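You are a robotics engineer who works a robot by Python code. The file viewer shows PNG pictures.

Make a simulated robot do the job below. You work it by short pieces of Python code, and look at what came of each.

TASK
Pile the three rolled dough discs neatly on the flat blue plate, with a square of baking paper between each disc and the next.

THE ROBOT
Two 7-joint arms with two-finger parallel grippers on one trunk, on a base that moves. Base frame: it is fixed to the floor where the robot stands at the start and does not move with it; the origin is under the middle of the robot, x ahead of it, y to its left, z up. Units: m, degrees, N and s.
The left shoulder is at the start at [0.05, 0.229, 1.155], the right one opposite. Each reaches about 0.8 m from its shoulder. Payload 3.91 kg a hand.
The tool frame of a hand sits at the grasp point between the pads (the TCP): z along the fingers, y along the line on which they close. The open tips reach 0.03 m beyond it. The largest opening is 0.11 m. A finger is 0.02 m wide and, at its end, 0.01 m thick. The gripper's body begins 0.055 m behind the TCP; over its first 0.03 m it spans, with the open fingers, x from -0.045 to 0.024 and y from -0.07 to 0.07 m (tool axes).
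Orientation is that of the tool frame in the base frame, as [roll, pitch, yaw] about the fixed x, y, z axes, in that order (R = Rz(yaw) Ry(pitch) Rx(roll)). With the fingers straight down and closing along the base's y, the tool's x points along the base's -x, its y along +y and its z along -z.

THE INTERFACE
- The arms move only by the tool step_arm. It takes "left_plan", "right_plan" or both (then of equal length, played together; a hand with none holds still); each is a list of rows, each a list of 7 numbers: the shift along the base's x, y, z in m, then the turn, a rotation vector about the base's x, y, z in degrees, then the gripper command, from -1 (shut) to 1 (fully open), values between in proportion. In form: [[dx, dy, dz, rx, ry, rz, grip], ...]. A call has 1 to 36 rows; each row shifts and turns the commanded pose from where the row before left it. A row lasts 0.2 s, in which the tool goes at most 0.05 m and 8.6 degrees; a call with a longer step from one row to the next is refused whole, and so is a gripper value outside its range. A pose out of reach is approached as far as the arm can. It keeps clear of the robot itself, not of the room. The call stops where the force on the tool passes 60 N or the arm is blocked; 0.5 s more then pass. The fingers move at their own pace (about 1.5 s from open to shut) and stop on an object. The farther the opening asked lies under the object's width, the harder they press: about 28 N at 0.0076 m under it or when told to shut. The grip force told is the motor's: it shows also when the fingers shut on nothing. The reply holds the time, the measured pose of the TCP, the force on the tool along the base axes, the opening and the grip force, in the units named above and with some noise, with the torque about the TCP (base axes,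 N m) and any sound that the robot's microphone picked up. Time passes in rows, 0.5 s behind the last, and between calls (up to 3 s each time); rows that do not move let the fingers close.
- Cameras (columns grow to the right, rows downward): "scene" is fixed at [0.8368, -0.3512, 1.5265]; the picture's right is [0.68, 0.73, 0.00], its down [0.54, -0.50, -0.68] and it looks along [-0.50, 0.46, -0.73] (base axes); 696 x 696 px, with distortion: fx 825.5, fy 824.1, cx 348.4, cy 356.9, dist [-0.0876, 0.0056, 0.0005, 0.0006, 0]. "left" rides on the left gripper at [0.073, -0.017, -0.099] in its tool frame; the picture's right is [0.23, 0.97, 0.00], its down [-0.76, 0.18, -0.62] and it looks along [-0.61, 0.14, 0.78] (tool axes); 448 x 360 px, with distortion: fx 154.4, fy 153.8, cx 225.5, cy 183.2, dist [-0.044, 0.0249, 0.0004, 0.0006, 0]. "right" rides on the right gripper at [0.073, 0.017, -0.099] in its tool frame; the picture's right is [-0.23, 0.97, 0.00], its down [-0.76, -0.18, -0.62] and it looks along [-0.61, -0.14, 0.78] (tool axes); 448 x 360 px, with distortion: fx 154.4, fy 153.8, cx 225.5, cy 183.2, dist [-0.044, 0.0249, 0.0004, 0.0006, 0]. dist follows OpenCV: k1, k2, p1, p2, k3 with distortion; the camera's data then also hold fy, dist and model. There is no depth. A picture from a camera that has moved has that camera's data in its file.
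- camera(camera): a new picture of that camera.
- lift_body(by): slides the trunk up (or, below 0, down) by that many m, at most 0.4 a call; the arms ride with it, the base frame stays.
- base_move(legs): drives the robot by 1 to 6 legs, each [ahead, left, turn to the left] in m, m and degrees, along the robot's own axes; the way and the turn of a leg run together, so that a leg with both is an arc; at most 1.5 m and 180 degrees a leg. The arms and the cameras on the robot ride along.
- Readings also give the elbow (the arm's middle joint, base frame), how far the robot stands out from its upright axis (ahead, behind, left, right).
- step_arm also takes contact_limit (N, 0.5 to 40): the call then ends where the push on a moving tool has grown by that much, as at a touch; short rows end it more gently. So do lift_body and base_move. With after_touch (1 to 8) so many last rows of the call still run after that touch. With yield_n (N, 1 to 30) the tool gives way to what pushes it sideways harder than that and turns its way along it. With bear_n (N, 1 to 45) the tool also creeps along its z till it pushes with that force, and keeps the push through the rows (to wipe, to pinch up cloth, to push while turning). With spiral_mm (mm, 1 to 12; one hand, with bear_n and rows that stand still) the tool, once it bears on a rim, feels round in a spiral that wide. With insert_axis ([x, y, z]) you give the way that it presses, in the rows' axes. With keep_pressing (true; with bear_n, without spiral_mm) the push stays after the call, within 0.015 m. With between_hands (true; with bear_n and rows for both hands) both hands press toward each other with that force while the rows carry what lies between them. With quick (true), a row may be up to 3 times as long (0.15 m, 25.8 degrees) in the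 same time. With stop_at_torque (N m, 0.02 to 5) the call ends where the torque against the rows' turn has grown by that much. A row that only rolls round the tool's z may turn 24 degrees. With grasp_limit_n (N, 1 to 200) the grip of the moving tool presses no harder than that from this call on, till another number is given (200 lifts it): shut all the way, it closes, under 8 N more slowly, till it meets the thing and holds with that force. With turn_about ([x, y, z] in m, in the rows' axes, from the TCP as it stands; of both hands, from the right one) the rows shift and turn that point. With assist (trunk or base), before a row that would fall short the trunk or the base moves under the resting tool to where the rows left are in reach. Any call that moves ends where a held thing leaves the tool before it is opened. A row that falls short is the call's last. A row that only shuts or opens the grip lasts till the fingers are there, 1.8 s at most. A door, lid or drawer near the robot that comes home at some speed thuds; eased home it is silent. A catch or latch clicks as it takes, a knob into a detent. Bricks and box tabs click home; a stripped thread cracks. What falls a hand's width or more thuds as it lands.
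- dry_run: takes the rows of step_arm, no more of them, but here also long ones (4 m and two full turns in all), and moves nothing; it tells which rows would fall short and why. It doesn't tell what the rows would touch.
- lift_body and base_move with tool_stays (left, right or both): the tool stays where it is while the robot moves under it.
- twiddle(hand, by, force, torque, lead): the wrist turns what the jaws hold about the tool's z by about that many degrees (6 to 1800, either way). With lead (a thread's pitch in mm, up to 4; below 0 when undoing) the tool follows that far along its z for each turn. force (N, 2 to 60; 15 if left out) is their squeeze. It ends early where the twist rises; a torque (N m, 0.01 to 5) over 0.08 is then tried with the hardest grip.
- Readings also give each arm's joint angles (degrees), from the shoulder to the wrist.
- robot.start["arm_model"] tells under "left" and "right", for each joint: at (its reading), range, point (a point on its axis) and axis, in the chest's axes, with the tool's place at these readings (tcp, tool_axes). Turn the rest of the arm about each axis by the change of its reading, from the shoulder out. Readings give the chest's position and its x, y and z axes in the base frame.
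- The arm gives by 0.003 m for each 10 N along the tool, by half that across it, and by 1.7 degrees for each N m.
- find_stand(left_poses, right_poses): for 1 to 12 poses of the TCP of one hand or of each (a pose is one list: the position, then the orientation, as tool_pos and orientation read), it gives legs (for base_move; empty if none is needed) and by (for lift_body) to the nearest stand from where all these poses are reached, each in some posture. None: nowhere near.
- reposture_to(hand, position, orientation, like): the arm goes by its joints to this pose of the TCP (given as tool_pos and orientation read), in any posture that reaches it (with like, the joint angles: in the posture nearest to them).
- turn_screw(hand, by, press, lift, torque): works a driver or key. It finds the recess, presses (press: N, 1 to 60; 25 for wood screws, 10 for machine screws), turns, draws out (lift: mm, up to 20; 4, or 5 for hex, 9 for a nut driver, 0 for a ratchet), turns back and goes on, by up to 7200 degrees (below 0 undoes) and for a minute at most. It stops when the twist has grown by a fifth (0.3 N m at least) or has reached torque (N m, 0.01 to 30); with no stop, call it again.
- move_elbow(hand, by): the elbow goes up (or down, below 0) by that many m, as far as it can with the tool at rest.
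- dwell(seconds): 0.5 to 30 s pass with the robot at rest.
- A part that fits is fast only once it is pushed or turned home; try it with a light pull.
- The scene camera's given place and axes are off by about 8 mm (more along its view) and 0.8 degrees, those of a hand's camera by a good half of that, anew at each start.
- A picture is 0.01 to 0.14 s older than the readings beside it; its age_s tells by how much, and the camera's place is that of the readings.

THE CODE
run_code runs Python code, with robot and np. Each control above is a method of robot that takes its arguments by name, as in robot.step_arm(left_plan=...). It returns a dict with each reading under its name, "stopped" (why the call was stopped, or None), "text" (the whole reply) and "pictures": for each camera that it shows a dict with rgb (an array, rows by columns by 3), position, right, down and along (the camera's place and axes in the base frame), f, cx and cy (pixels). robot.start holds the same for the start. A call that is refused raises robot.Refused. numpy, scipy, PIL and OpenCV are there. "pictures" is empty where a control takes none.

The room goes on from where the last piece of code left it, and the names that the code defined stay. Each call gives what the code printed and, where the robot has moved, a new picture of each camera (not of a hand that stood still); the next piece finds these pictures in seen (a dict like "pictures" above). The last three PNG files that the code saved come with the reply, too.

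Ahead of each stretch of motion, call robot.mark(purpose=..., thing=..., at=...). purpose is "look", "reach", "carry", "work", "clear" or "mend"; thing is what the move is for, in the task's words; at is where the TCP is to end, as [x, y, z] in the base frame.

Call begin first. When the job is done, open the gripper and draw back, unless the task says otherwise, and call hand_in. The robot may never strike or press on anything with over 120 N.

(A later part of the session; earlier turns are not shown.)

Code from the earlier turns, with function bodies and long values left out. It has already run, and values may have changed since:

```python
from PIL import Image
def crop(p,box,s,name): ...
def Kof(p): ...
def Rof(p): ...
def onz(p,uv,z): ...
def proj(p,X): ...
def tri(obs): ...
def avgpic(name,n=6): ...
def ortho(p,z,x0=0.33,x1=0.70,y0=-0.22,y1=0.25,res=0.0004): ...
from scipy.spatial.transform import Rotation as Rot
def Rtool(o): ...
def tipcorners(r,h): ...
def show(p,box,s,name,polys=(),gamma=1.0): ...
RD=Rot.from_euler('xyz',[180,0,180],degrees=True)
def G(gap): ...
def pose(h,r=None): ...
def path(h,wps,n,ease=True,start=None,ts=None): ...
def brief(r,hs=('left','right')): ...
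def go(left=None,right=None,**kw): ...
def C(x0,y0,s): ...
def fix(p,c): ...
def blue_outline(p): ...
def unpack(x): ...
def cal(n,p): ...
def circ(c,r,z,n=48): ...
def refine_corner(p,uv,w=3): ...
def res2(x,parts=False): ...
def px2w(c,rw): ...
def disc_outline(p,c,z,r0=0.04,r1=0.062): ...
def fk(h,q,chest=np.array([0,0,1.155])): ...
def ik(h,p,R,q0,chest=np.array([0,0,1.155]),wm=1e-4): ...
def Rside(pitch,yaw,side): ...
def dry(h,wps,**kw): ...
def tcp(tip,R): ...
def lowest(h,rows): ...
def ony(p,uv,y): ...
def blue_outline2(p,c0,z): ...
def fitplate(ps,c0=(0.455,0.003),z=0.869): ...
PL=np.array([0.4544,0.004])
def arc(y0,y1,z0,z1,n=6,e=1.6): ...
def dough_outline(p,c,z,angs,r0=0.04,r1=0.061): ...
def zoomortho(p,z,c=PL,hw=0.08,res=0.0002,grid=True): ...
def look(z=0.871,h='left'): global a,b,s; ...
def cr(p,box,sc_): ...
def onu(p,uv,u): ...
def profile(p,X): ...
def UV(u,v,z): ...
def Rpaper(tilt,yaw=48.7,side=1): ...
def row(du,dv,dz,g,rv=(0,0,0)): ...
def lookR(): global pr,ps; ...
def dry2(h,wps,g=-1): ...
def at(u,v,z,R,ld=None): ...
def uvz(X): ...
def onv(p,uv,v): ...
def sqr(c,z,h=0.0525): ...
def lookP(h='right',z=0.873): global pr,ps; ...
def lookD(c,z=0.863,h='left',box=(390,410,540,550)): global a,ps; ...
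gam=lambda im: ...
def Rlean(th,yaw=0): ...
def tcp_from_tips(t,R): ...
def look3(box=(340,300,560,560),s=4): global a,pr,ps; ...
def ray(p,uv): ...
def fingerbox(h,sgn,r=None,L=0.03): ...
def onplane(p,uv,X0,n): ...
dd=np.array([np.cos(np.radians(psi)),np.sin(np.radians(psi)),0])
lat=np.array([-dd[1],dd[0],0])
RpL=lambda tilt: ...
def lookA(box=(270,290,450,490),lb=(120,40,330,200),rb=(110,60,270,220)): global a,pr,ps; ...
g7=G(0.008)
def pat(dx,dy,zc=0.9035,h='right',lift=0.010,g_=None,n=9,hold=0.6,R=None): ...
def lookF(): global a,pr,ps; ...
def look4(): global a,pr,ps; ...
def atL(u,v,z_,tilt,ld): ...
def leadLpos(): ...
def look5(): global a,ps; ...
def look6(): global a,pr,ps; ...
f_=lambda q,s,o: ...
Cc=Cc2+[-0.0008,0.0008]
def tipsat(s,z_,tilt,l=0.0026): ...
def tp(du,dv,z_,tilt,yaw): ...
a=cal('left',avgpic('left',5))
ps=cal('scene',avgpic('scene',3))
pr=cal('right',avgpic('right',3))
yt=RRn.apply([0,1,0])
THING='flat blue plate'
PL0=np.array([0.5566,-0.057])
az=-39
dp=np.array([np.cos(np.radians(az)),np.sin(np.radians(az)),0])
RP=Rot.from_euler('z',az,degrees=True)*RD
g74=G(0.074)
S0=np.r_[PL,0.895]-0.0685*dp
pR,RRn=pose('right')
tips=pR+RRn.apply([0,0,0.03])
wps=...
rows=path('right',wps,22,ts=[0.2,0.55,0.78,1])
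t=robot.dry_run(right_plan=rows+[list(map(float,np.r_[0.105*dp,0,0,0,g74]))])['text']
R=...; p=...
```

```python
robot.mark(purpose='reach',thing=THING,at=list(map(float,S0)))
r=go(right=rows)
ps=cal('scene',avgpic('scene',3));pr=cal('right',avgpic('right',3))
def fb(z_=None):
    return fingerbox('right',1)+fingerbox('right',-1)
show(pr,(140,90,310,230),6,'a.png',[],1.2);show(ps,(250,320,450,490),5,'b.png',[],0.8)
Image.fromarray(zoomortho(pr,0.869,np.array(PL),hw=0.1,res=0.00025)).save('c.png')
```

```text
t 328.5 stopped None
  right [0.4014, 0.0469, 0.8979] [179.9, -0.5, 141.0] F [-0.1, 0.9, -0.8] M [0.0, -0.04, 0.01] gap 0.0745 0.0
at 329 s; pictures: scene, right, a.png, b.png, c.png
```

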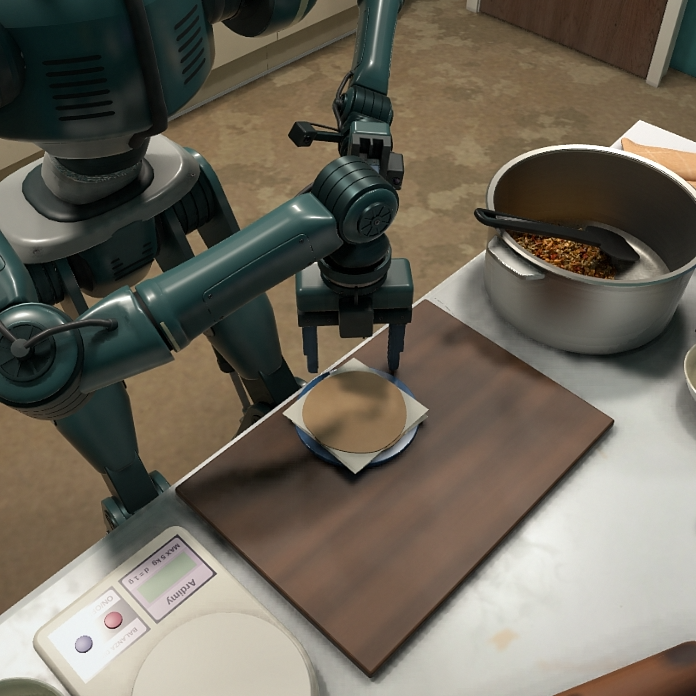

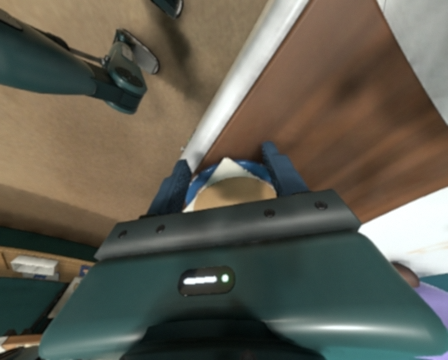

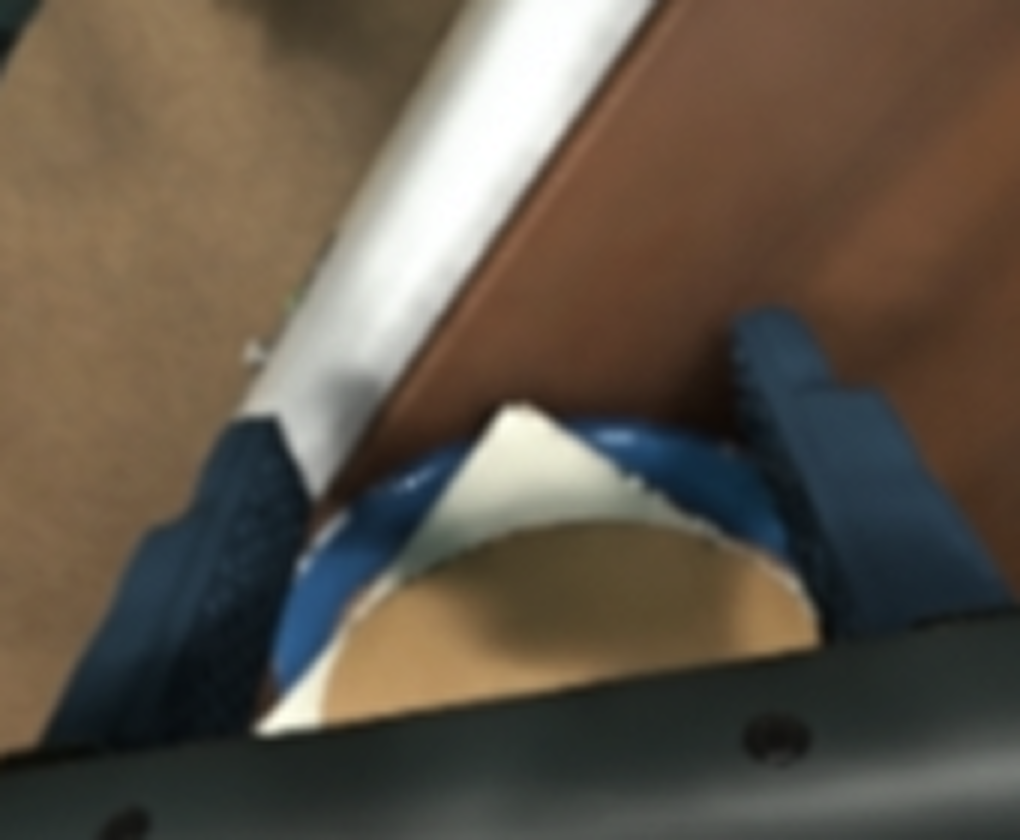

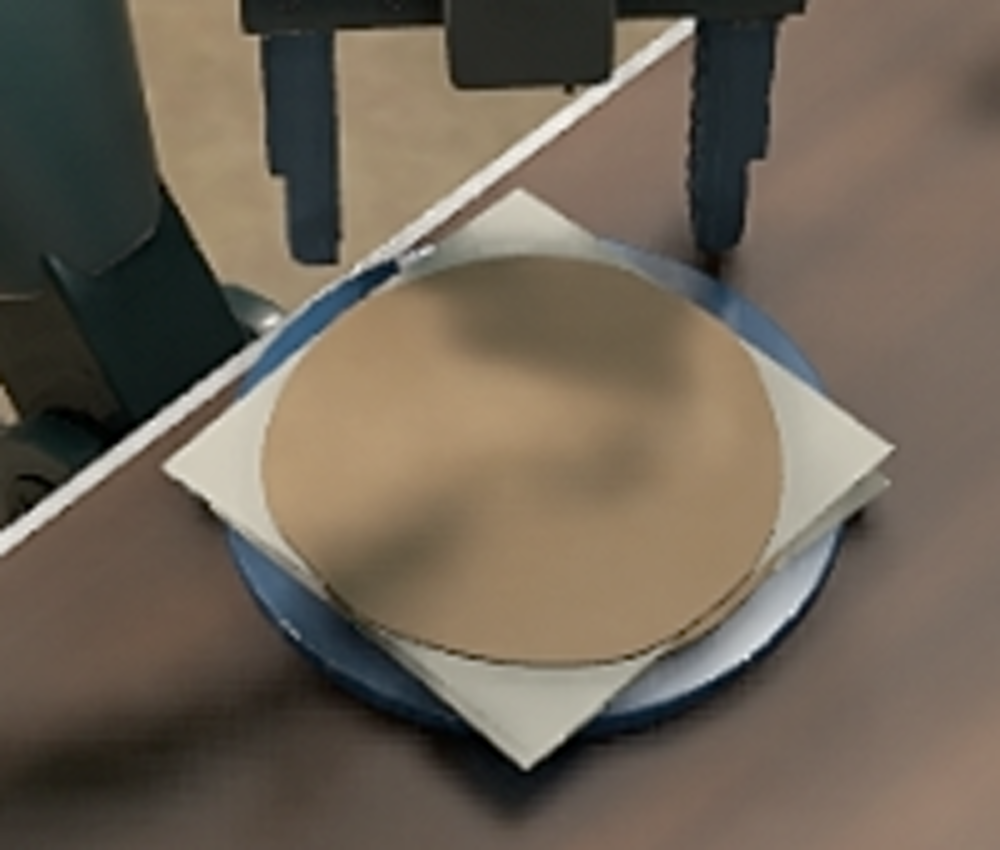

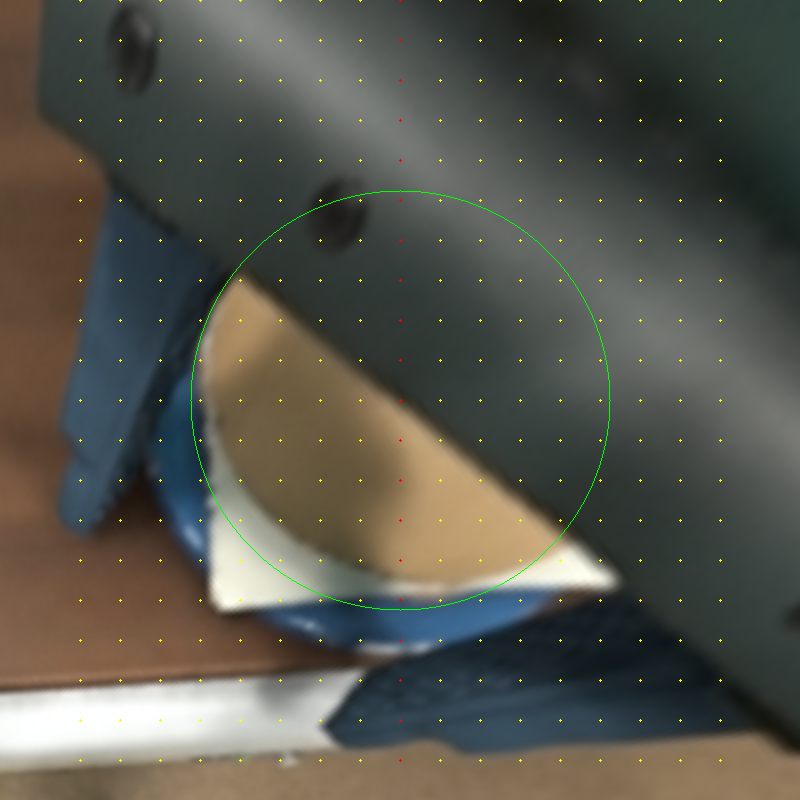

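```python
p,R=pose('right');endP=S0+0.105*dp
robot.mark(purpose='work',thing=THING,at=list(map(float,endP)))
rows=[list(map(float,np.r_[a_*dp+[0,0,b_],0,0,0,g74])) for a_,b_ in [(0.0005,-0.0016),(0.0015,-0.0013),(0.002,-0.0004),(0.002,0),(0.002,0),(0.003,0),(0.004,0),(0.004,0),(0.004,0),(0.004,0),(0.003,0),(0.0015,0)]]
r=go(right=rows,contact_limit=6)
ps=cal('scene',avgpic('scene',3));pr=cal('right',avgpic('right',3))
show(pr,(140,90,310,230),6,'a.png',[],1.2);show(ps,(250,330,470,520),5,'b.png',[],0.8)
```

```text
t 331.1 stopped None
  right [0.4264, 0.0272, 0.8945] [179.9, -0.5, 141.0] F [-1.6, 1.4, 0.9] M [0.04, 0.01, -0.01] gap 0.0746 0.6
at 331 s; pictures: scene, right, a.png, b.png
```

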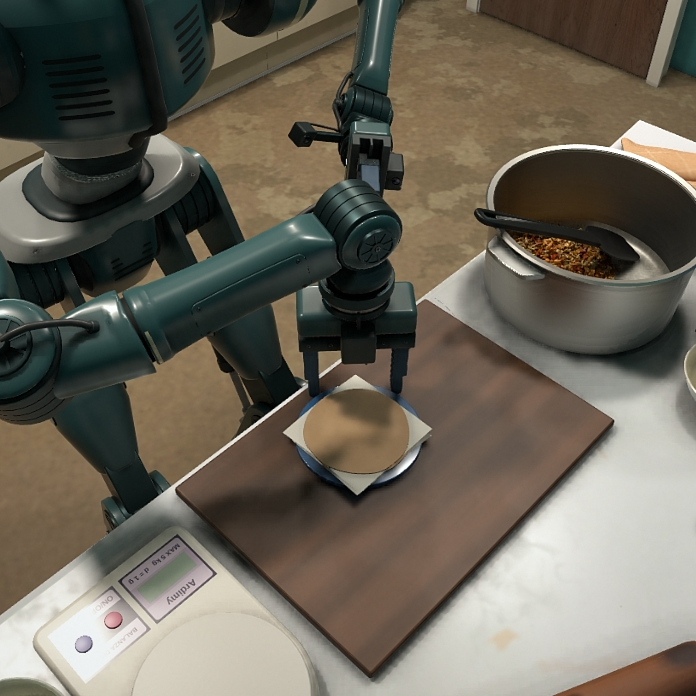

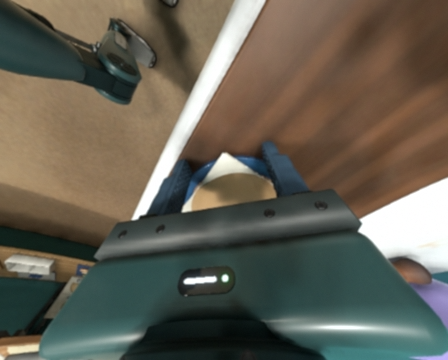

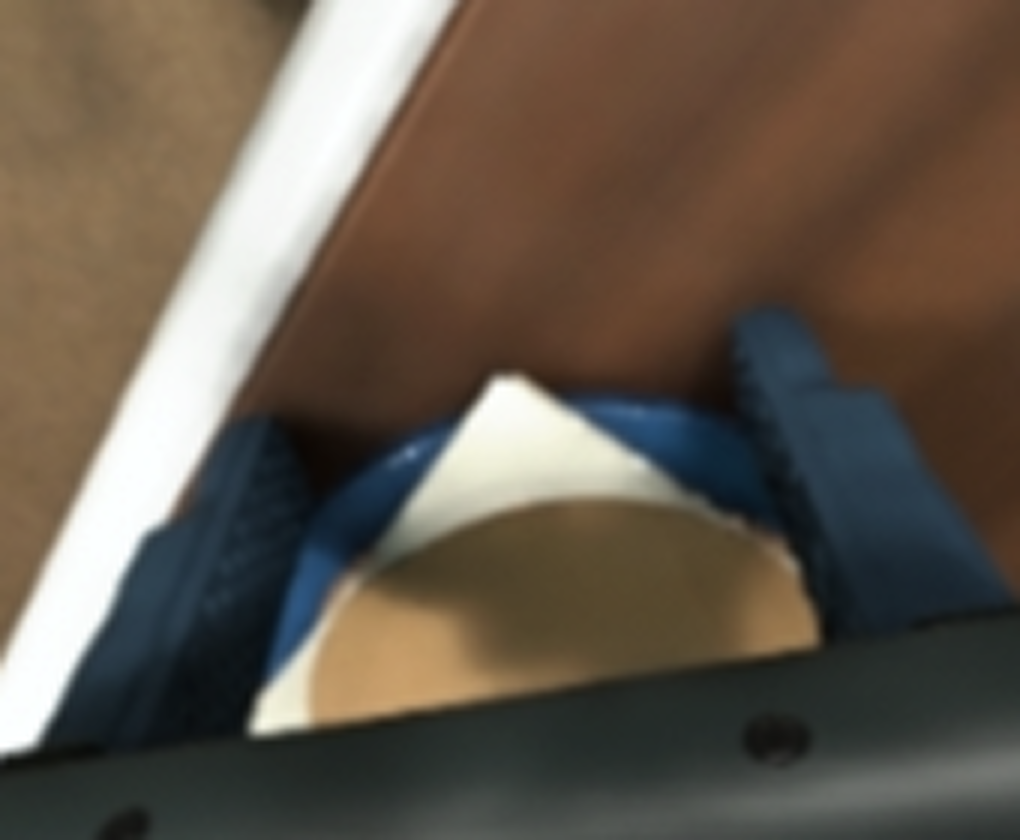

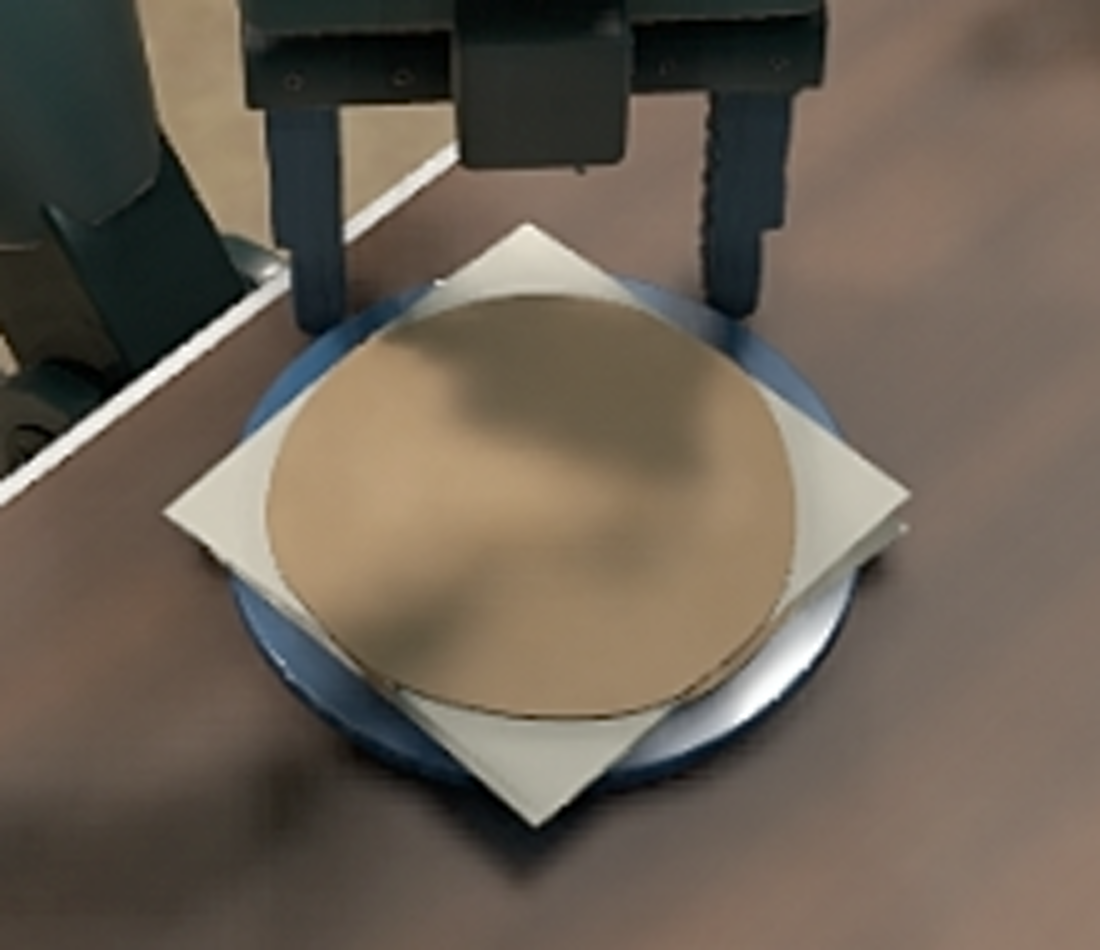

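```python
import inspect
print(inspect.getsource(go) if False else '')
print(pose('right'))
print(S0,endP,dp,g74)
print(RP)
p=robot.camera(camera='scene')['pictures']['scene']
from PIL import Image
Image.fromarray(p['rgb']).save('now.png')
```

```text
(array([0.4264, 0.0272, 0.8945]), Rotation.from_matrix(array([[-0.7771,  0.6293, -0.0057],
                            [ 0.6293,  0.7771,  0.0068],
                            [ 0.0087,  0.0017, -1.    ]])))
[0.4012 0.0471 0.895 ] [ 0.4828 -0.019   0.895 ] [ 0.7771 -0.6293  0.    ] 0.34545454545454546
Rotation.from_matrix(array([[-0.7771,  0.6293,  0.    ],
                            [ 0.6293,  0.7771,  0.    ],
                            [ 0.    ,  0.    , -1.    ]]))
at 331 s; pictures: now.png
```

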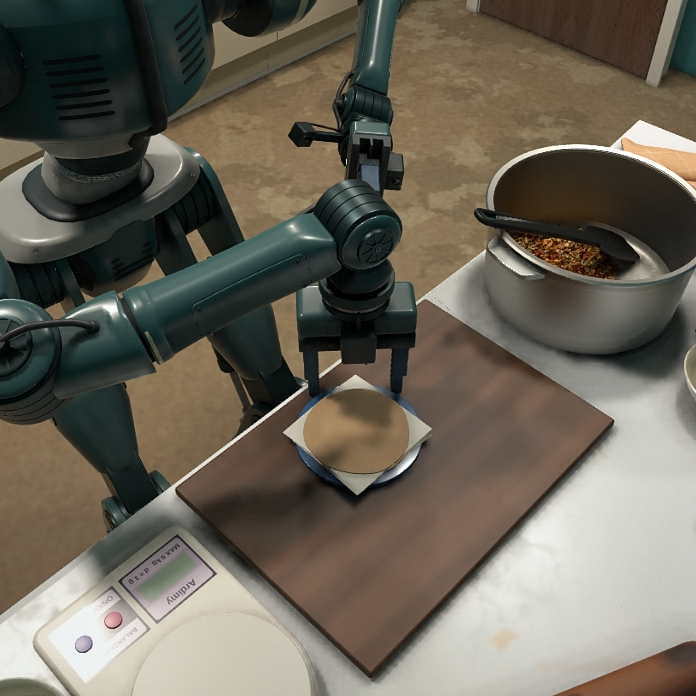

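```python
p0,_=pose('right')
tgt=np.array([endP[0],endP[1],p0[2]])
d=tgt-p0
n=20
s=np.linspace(0,1,n+1)
w=np.minimum(1,np.minimum((np.arange(n)+1)/3,(n-np.arange(n))/3)); w=w/w.sum()
rows=[[d[0]*k,d[1]*k,0,0,0,0,g74] for k in w]
print(np.linalg.norm(d)*w.max())
robot.mark(purpose='work',thing='flat blue plate',at=[float(x) for x in tgt])
r=go(right=rows,contact_limit=6)
try: print(r['text'][:900])
except Exception as e: print(e)
print(pose('right')[0])
```

```text
0.004047859272481563
t 335.5 stopped None
  right [0.4823, -0.0199, 0.8947] [179.9, -0.4, 141.0] F [-1.5, 1.2, -0.2] M [0.04, 0.0, 0.04] gap 0.0746 0.2
time_s: 335.5
left_tool_pos: [0.2748, 0.1863, 0.9264]
left_orientation: [-95.2, -5.2, -131.3]
left_ft_force: [0.3, -0.3, -0.3]
left_moment: [-0.01, -0.01, -0.01]
left_finger_gap: 0.0402
left_finger_force: 0.0
left_joint angles: [-58.9, 65.7, -0.6, 140.2, -125.0, -19.3, -107.6]
left_elbow: [-0.05, 0.5124, 1.074]
right_tool_pos: [0.4823, -0.0199, 0.8947]
right_orientation: [179.9, -0.4, 141.0]
right_ft_force: [-1.5, 1.2, -0.2]
right_moment: [0.04, 0.0, 0.04]
right_finger_gap: 0.0746
right_finger_force: 0.2
right_joint angles: [69.9, 13.7, -75.3, 82.2, -110.4, 96.3, -76.2]
right_elbow: [0.339, -0.2838, 1.0583]
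right joints allow a turn about the tool's z of: [260.0, -90.0]
trunk travel left (down, up): [-0.378, 0.125]
robot x, y, heading: [-0.0025, 0.0017, 0.4]
stands out: [0.537, 0.295, 0.585, 0.349]
chest position: [0.0004, -0.0002, 1.1583]
chest axes: [[1.0, 0.0, 0.0001], [0.0, 1.0, -0.0
[ 0.4823 -0.0199  0.8947]
at 335 s; pictures: scene, right
```

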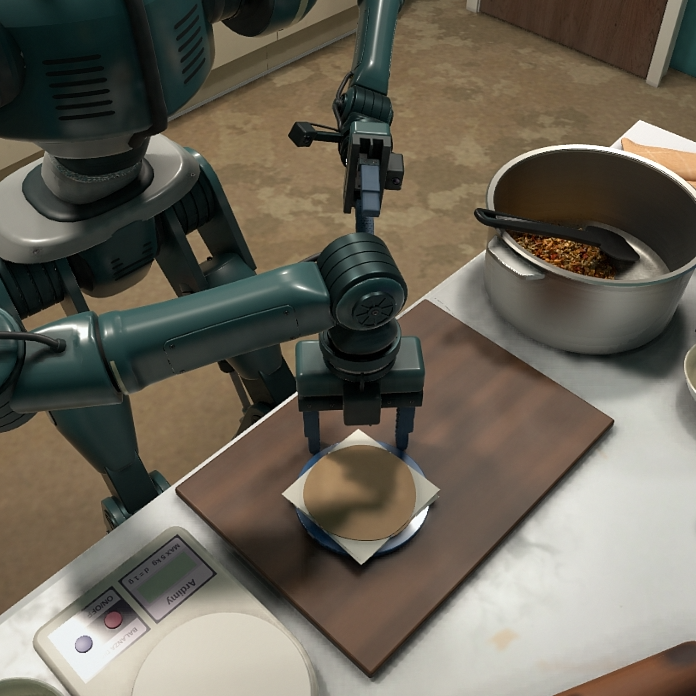

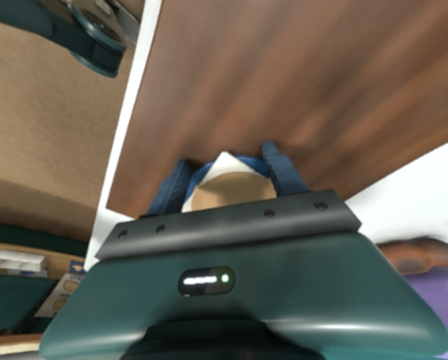

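```python
import types
f=zoomortho
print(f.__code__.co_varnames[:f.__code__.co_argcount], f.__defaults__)
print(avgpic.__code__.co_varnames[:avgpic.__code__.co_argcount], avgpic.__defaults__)
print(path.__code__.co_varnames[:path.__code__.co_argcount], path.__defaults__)
print(PL0,PL)
p=avgpic('scene',4)
print(type(p), p.keys() if isinstance(p,dict) else '')
z=zoomortho(p,0.872,(0.531,-0.058))
print(type(z))
```

```text
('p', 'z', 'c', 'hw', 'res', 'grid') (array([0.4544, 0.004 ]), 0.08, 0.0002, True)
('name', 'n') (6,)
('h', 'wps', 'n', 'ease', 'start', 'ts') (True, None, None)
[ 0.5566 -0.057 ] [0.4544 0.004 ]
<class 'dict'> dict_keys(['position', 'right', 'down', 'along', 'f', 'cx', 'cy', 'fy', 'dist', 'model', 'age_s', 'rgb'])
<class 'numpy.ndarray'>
at 335 s; pictures: none, as the robot has not moved
```

```python
z=zoomortho(p,0.872,np.array([0.531,-0.058]),hw=0.09)
Image.fromarray(z.astype(np.uint8)).save('o1.png')
```

```text
at 335 s; pictures: o1.png
```

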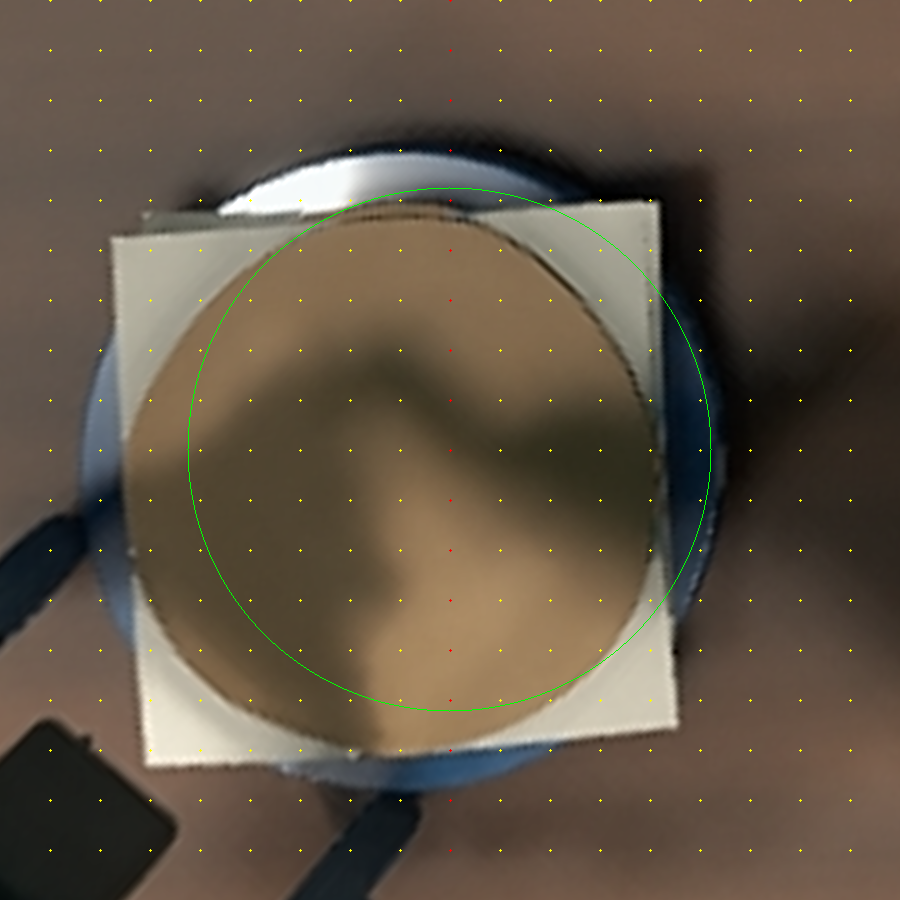

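```python
p0,R0=pose('right')
endC=np.array([0.39,-0.14,1.01])
w1=p0-0.009*dp+np.array([0,0,0.001])
w2=p0-0.022*dp+np.array([0,0,0.045])
rows=path('right',[(w1,RP,g74),(w2,RP,g74),(endC,RP,1.0)],14,ts=[0.2,0.45,1.0])
print(np.round(np.cumsum(np.array(rows)[:,:3],0)+p0,4)); print(np.round(np.array(rows)[:,3:],2))
print(robot.dry_run(right_plan=[list(map(float,r)) for r in rows])['text'][:600])
```

```text
[[ 0.4812 -0.019   0.8947]
 [ 0.4795 -0.0177  0.8949]
 [ 0.4773 -0.0158  0.8952]
 [ 0.4745 -0.0135  0.8966]
 [ 0.4715 -0.0099  0.9098]
 [ 0.4677 -0.0066  0.9309]
 [ 0.4619 -0.0074  0.9472]
 [ 0.4532 -0.0172  0.9613]
 [ 0.4421 -0.035   0.9742]
 [ 0.4298 -0.0578  0.9854]
 [ 0.4174 -0.0826  0.9946]
 [ 0.406  -0.1061  1.0017]
 [ 0.3966 -0.1259  1.0068]
 [ 0.39   -0.14    1.01  ]]
[[-0.05 -0.04  0.    0.35]
 [-0.08 -0.06  0.    0.35]
 [-0.1  -0.08  0.    0.35]
 [-0.09 -0.07  0.    0.35]
 [ 0.    0.    0.    0.35]
 [ 0.    0.    0.    0.35]
 [ 0.    0.    0.    0.4 ]
 [ 0.    0.    0.    0.52]
 [ 0.    0.    0.    0.63]
 [ 0.    0.    0.    0.74]
 [ 0.    0.    0.    0.83]
 [ 0.    0.    0.    0.9 ]
 [ 0.    0.    0.    0.96]
 [ 0.    0.    0.    1.  ]]
every row is in reach
at 335 s; pictures: scene
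```

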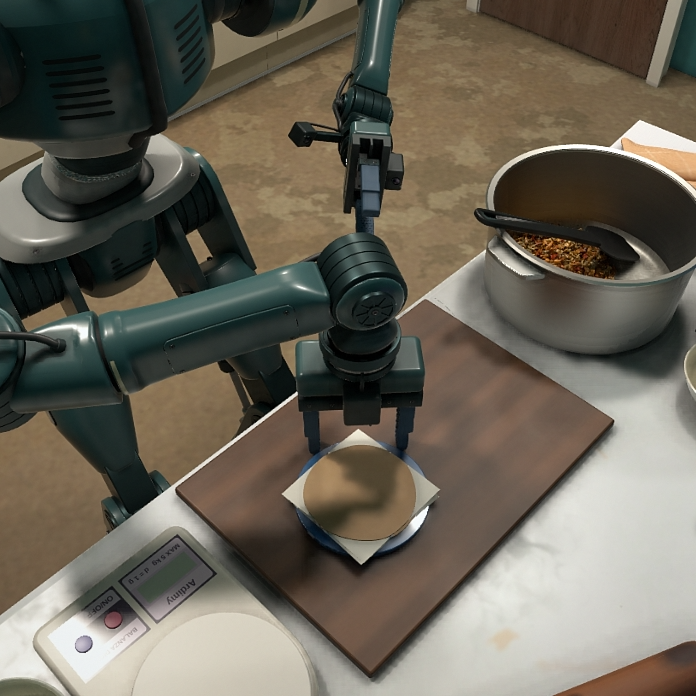

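```python
robot.mark(purpose='clear',thing='flat blue plate',at=[float(x) for x in endC])
g0=G(0.040)
lrows=[[0,0,0,0,0,0,float(g0+(1-g0)*min(1,(i+1)/10))] for i in range(len(rows))]
print(pose('left'))
r=go(right=rows)
```

```text
(array([0.2748, 0.1863, 0.9264]), Rotation.from_matrix(array([[-0.6573, -0.1277,  0.7428],
                            [-0.7482, -0.008 , -0.6635],
                            [ 0.0906, -0.9918, -0.0903]])))
t 338.6 stopped None
  right [0.3894, -0.1391, 1.0102] [-180.0, 0.3, 140.9] F [0.1, 0.8, -0.3] M [0.03, 0.0, 0.01] gap 0.1082 0.1
at 339 s; pictures: scene, right
```

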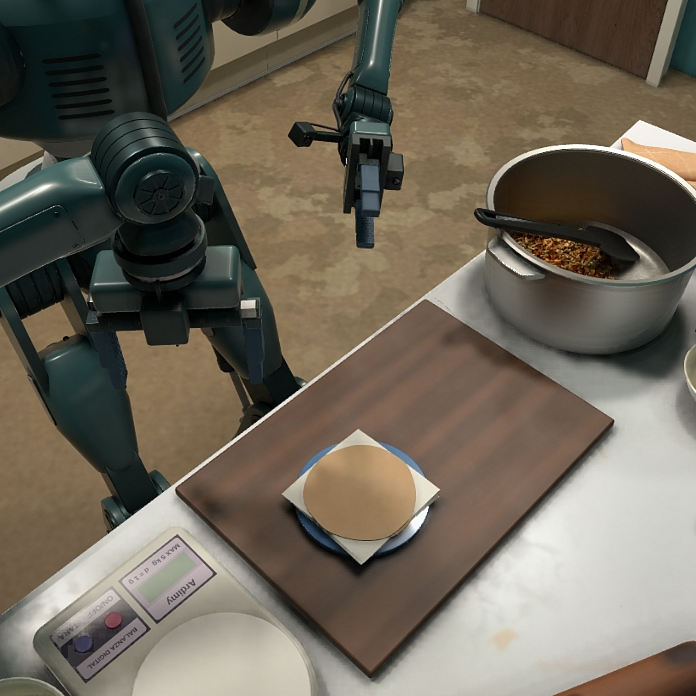

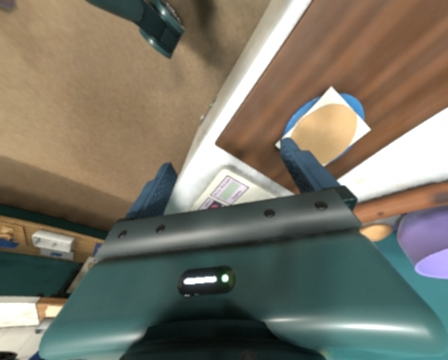

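```python
p=avgpic('scene',8)
im=Image.fromarray(np.clip(p['rgb'],0,255).astype(np.uint8))
im.crop((260,400,460,590)).resize((1000,950),Image.LANCZOS).save('f1.png')
z=zoomortho(p,0.876,np.array([0.528,-0.050]),hw=0.09)
Image.fromarray(z.astype(np.uint8)).save('f2.png')
pl=avgpic('left',6)
Image.fromarray(np.clip(pl['rgb'],0,255).astype(np.uint8)).resize((1344,1080),Image.LANCZOS).save('f3.png')
```

```text
at 339 s; pictures: f1.png, f2.png, f3.png
```

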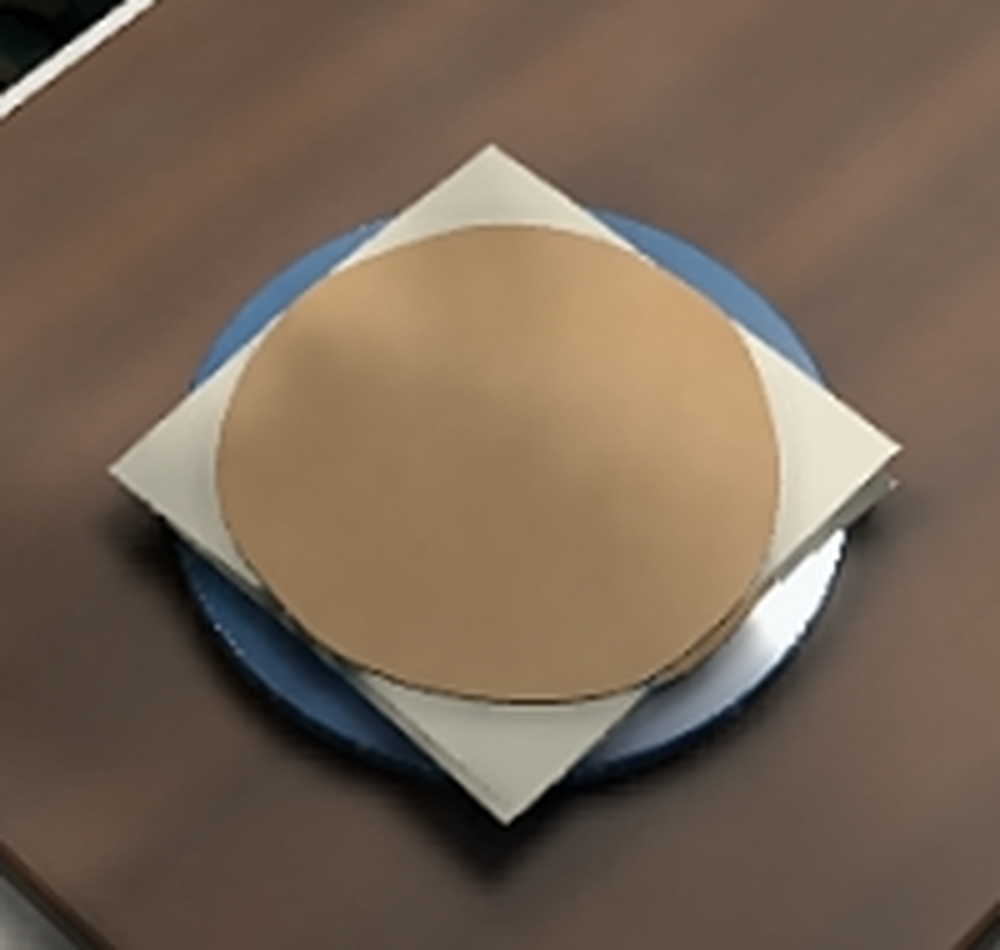

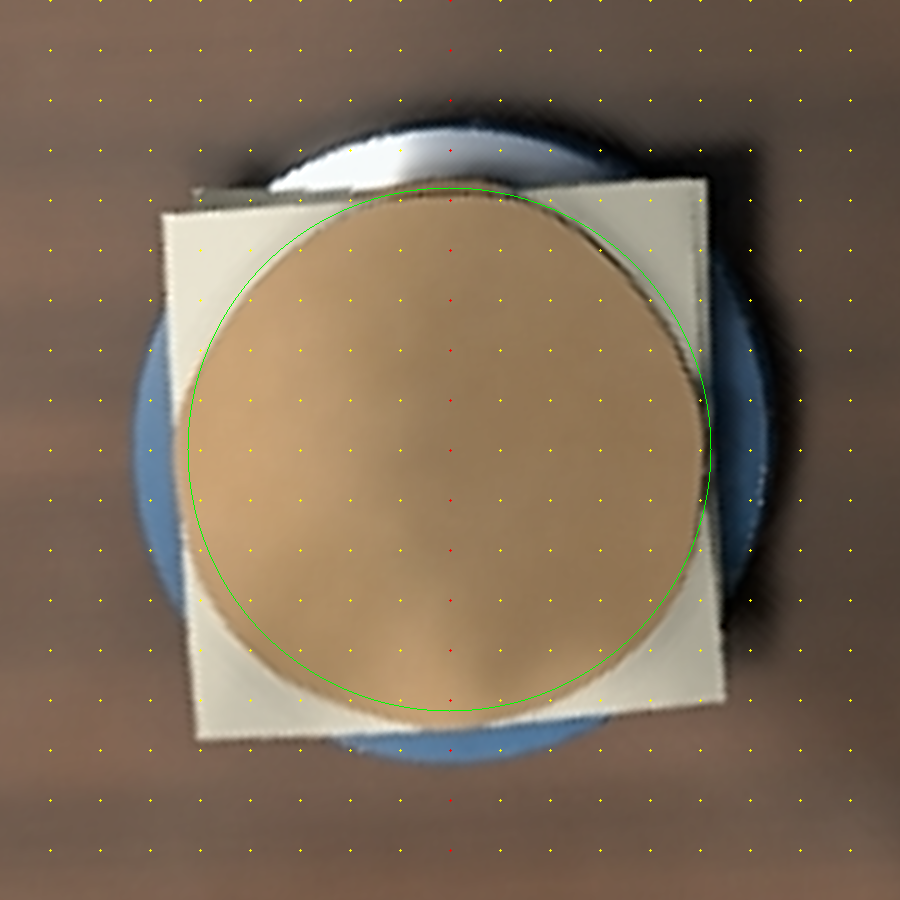

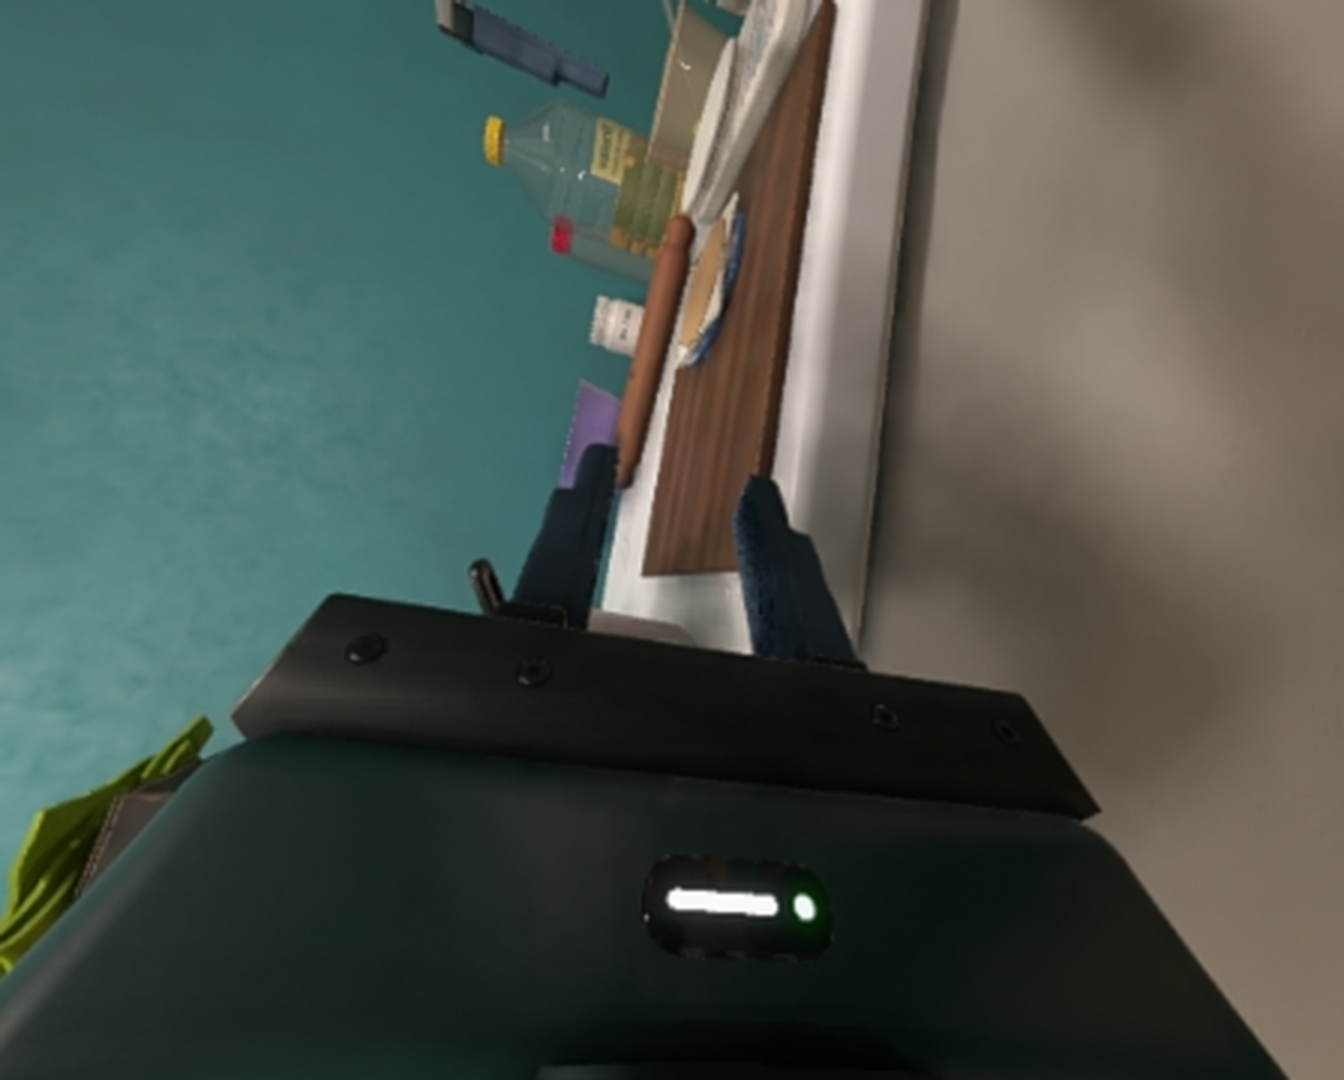

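Request:
hand_in()

```text
Handed in.
```

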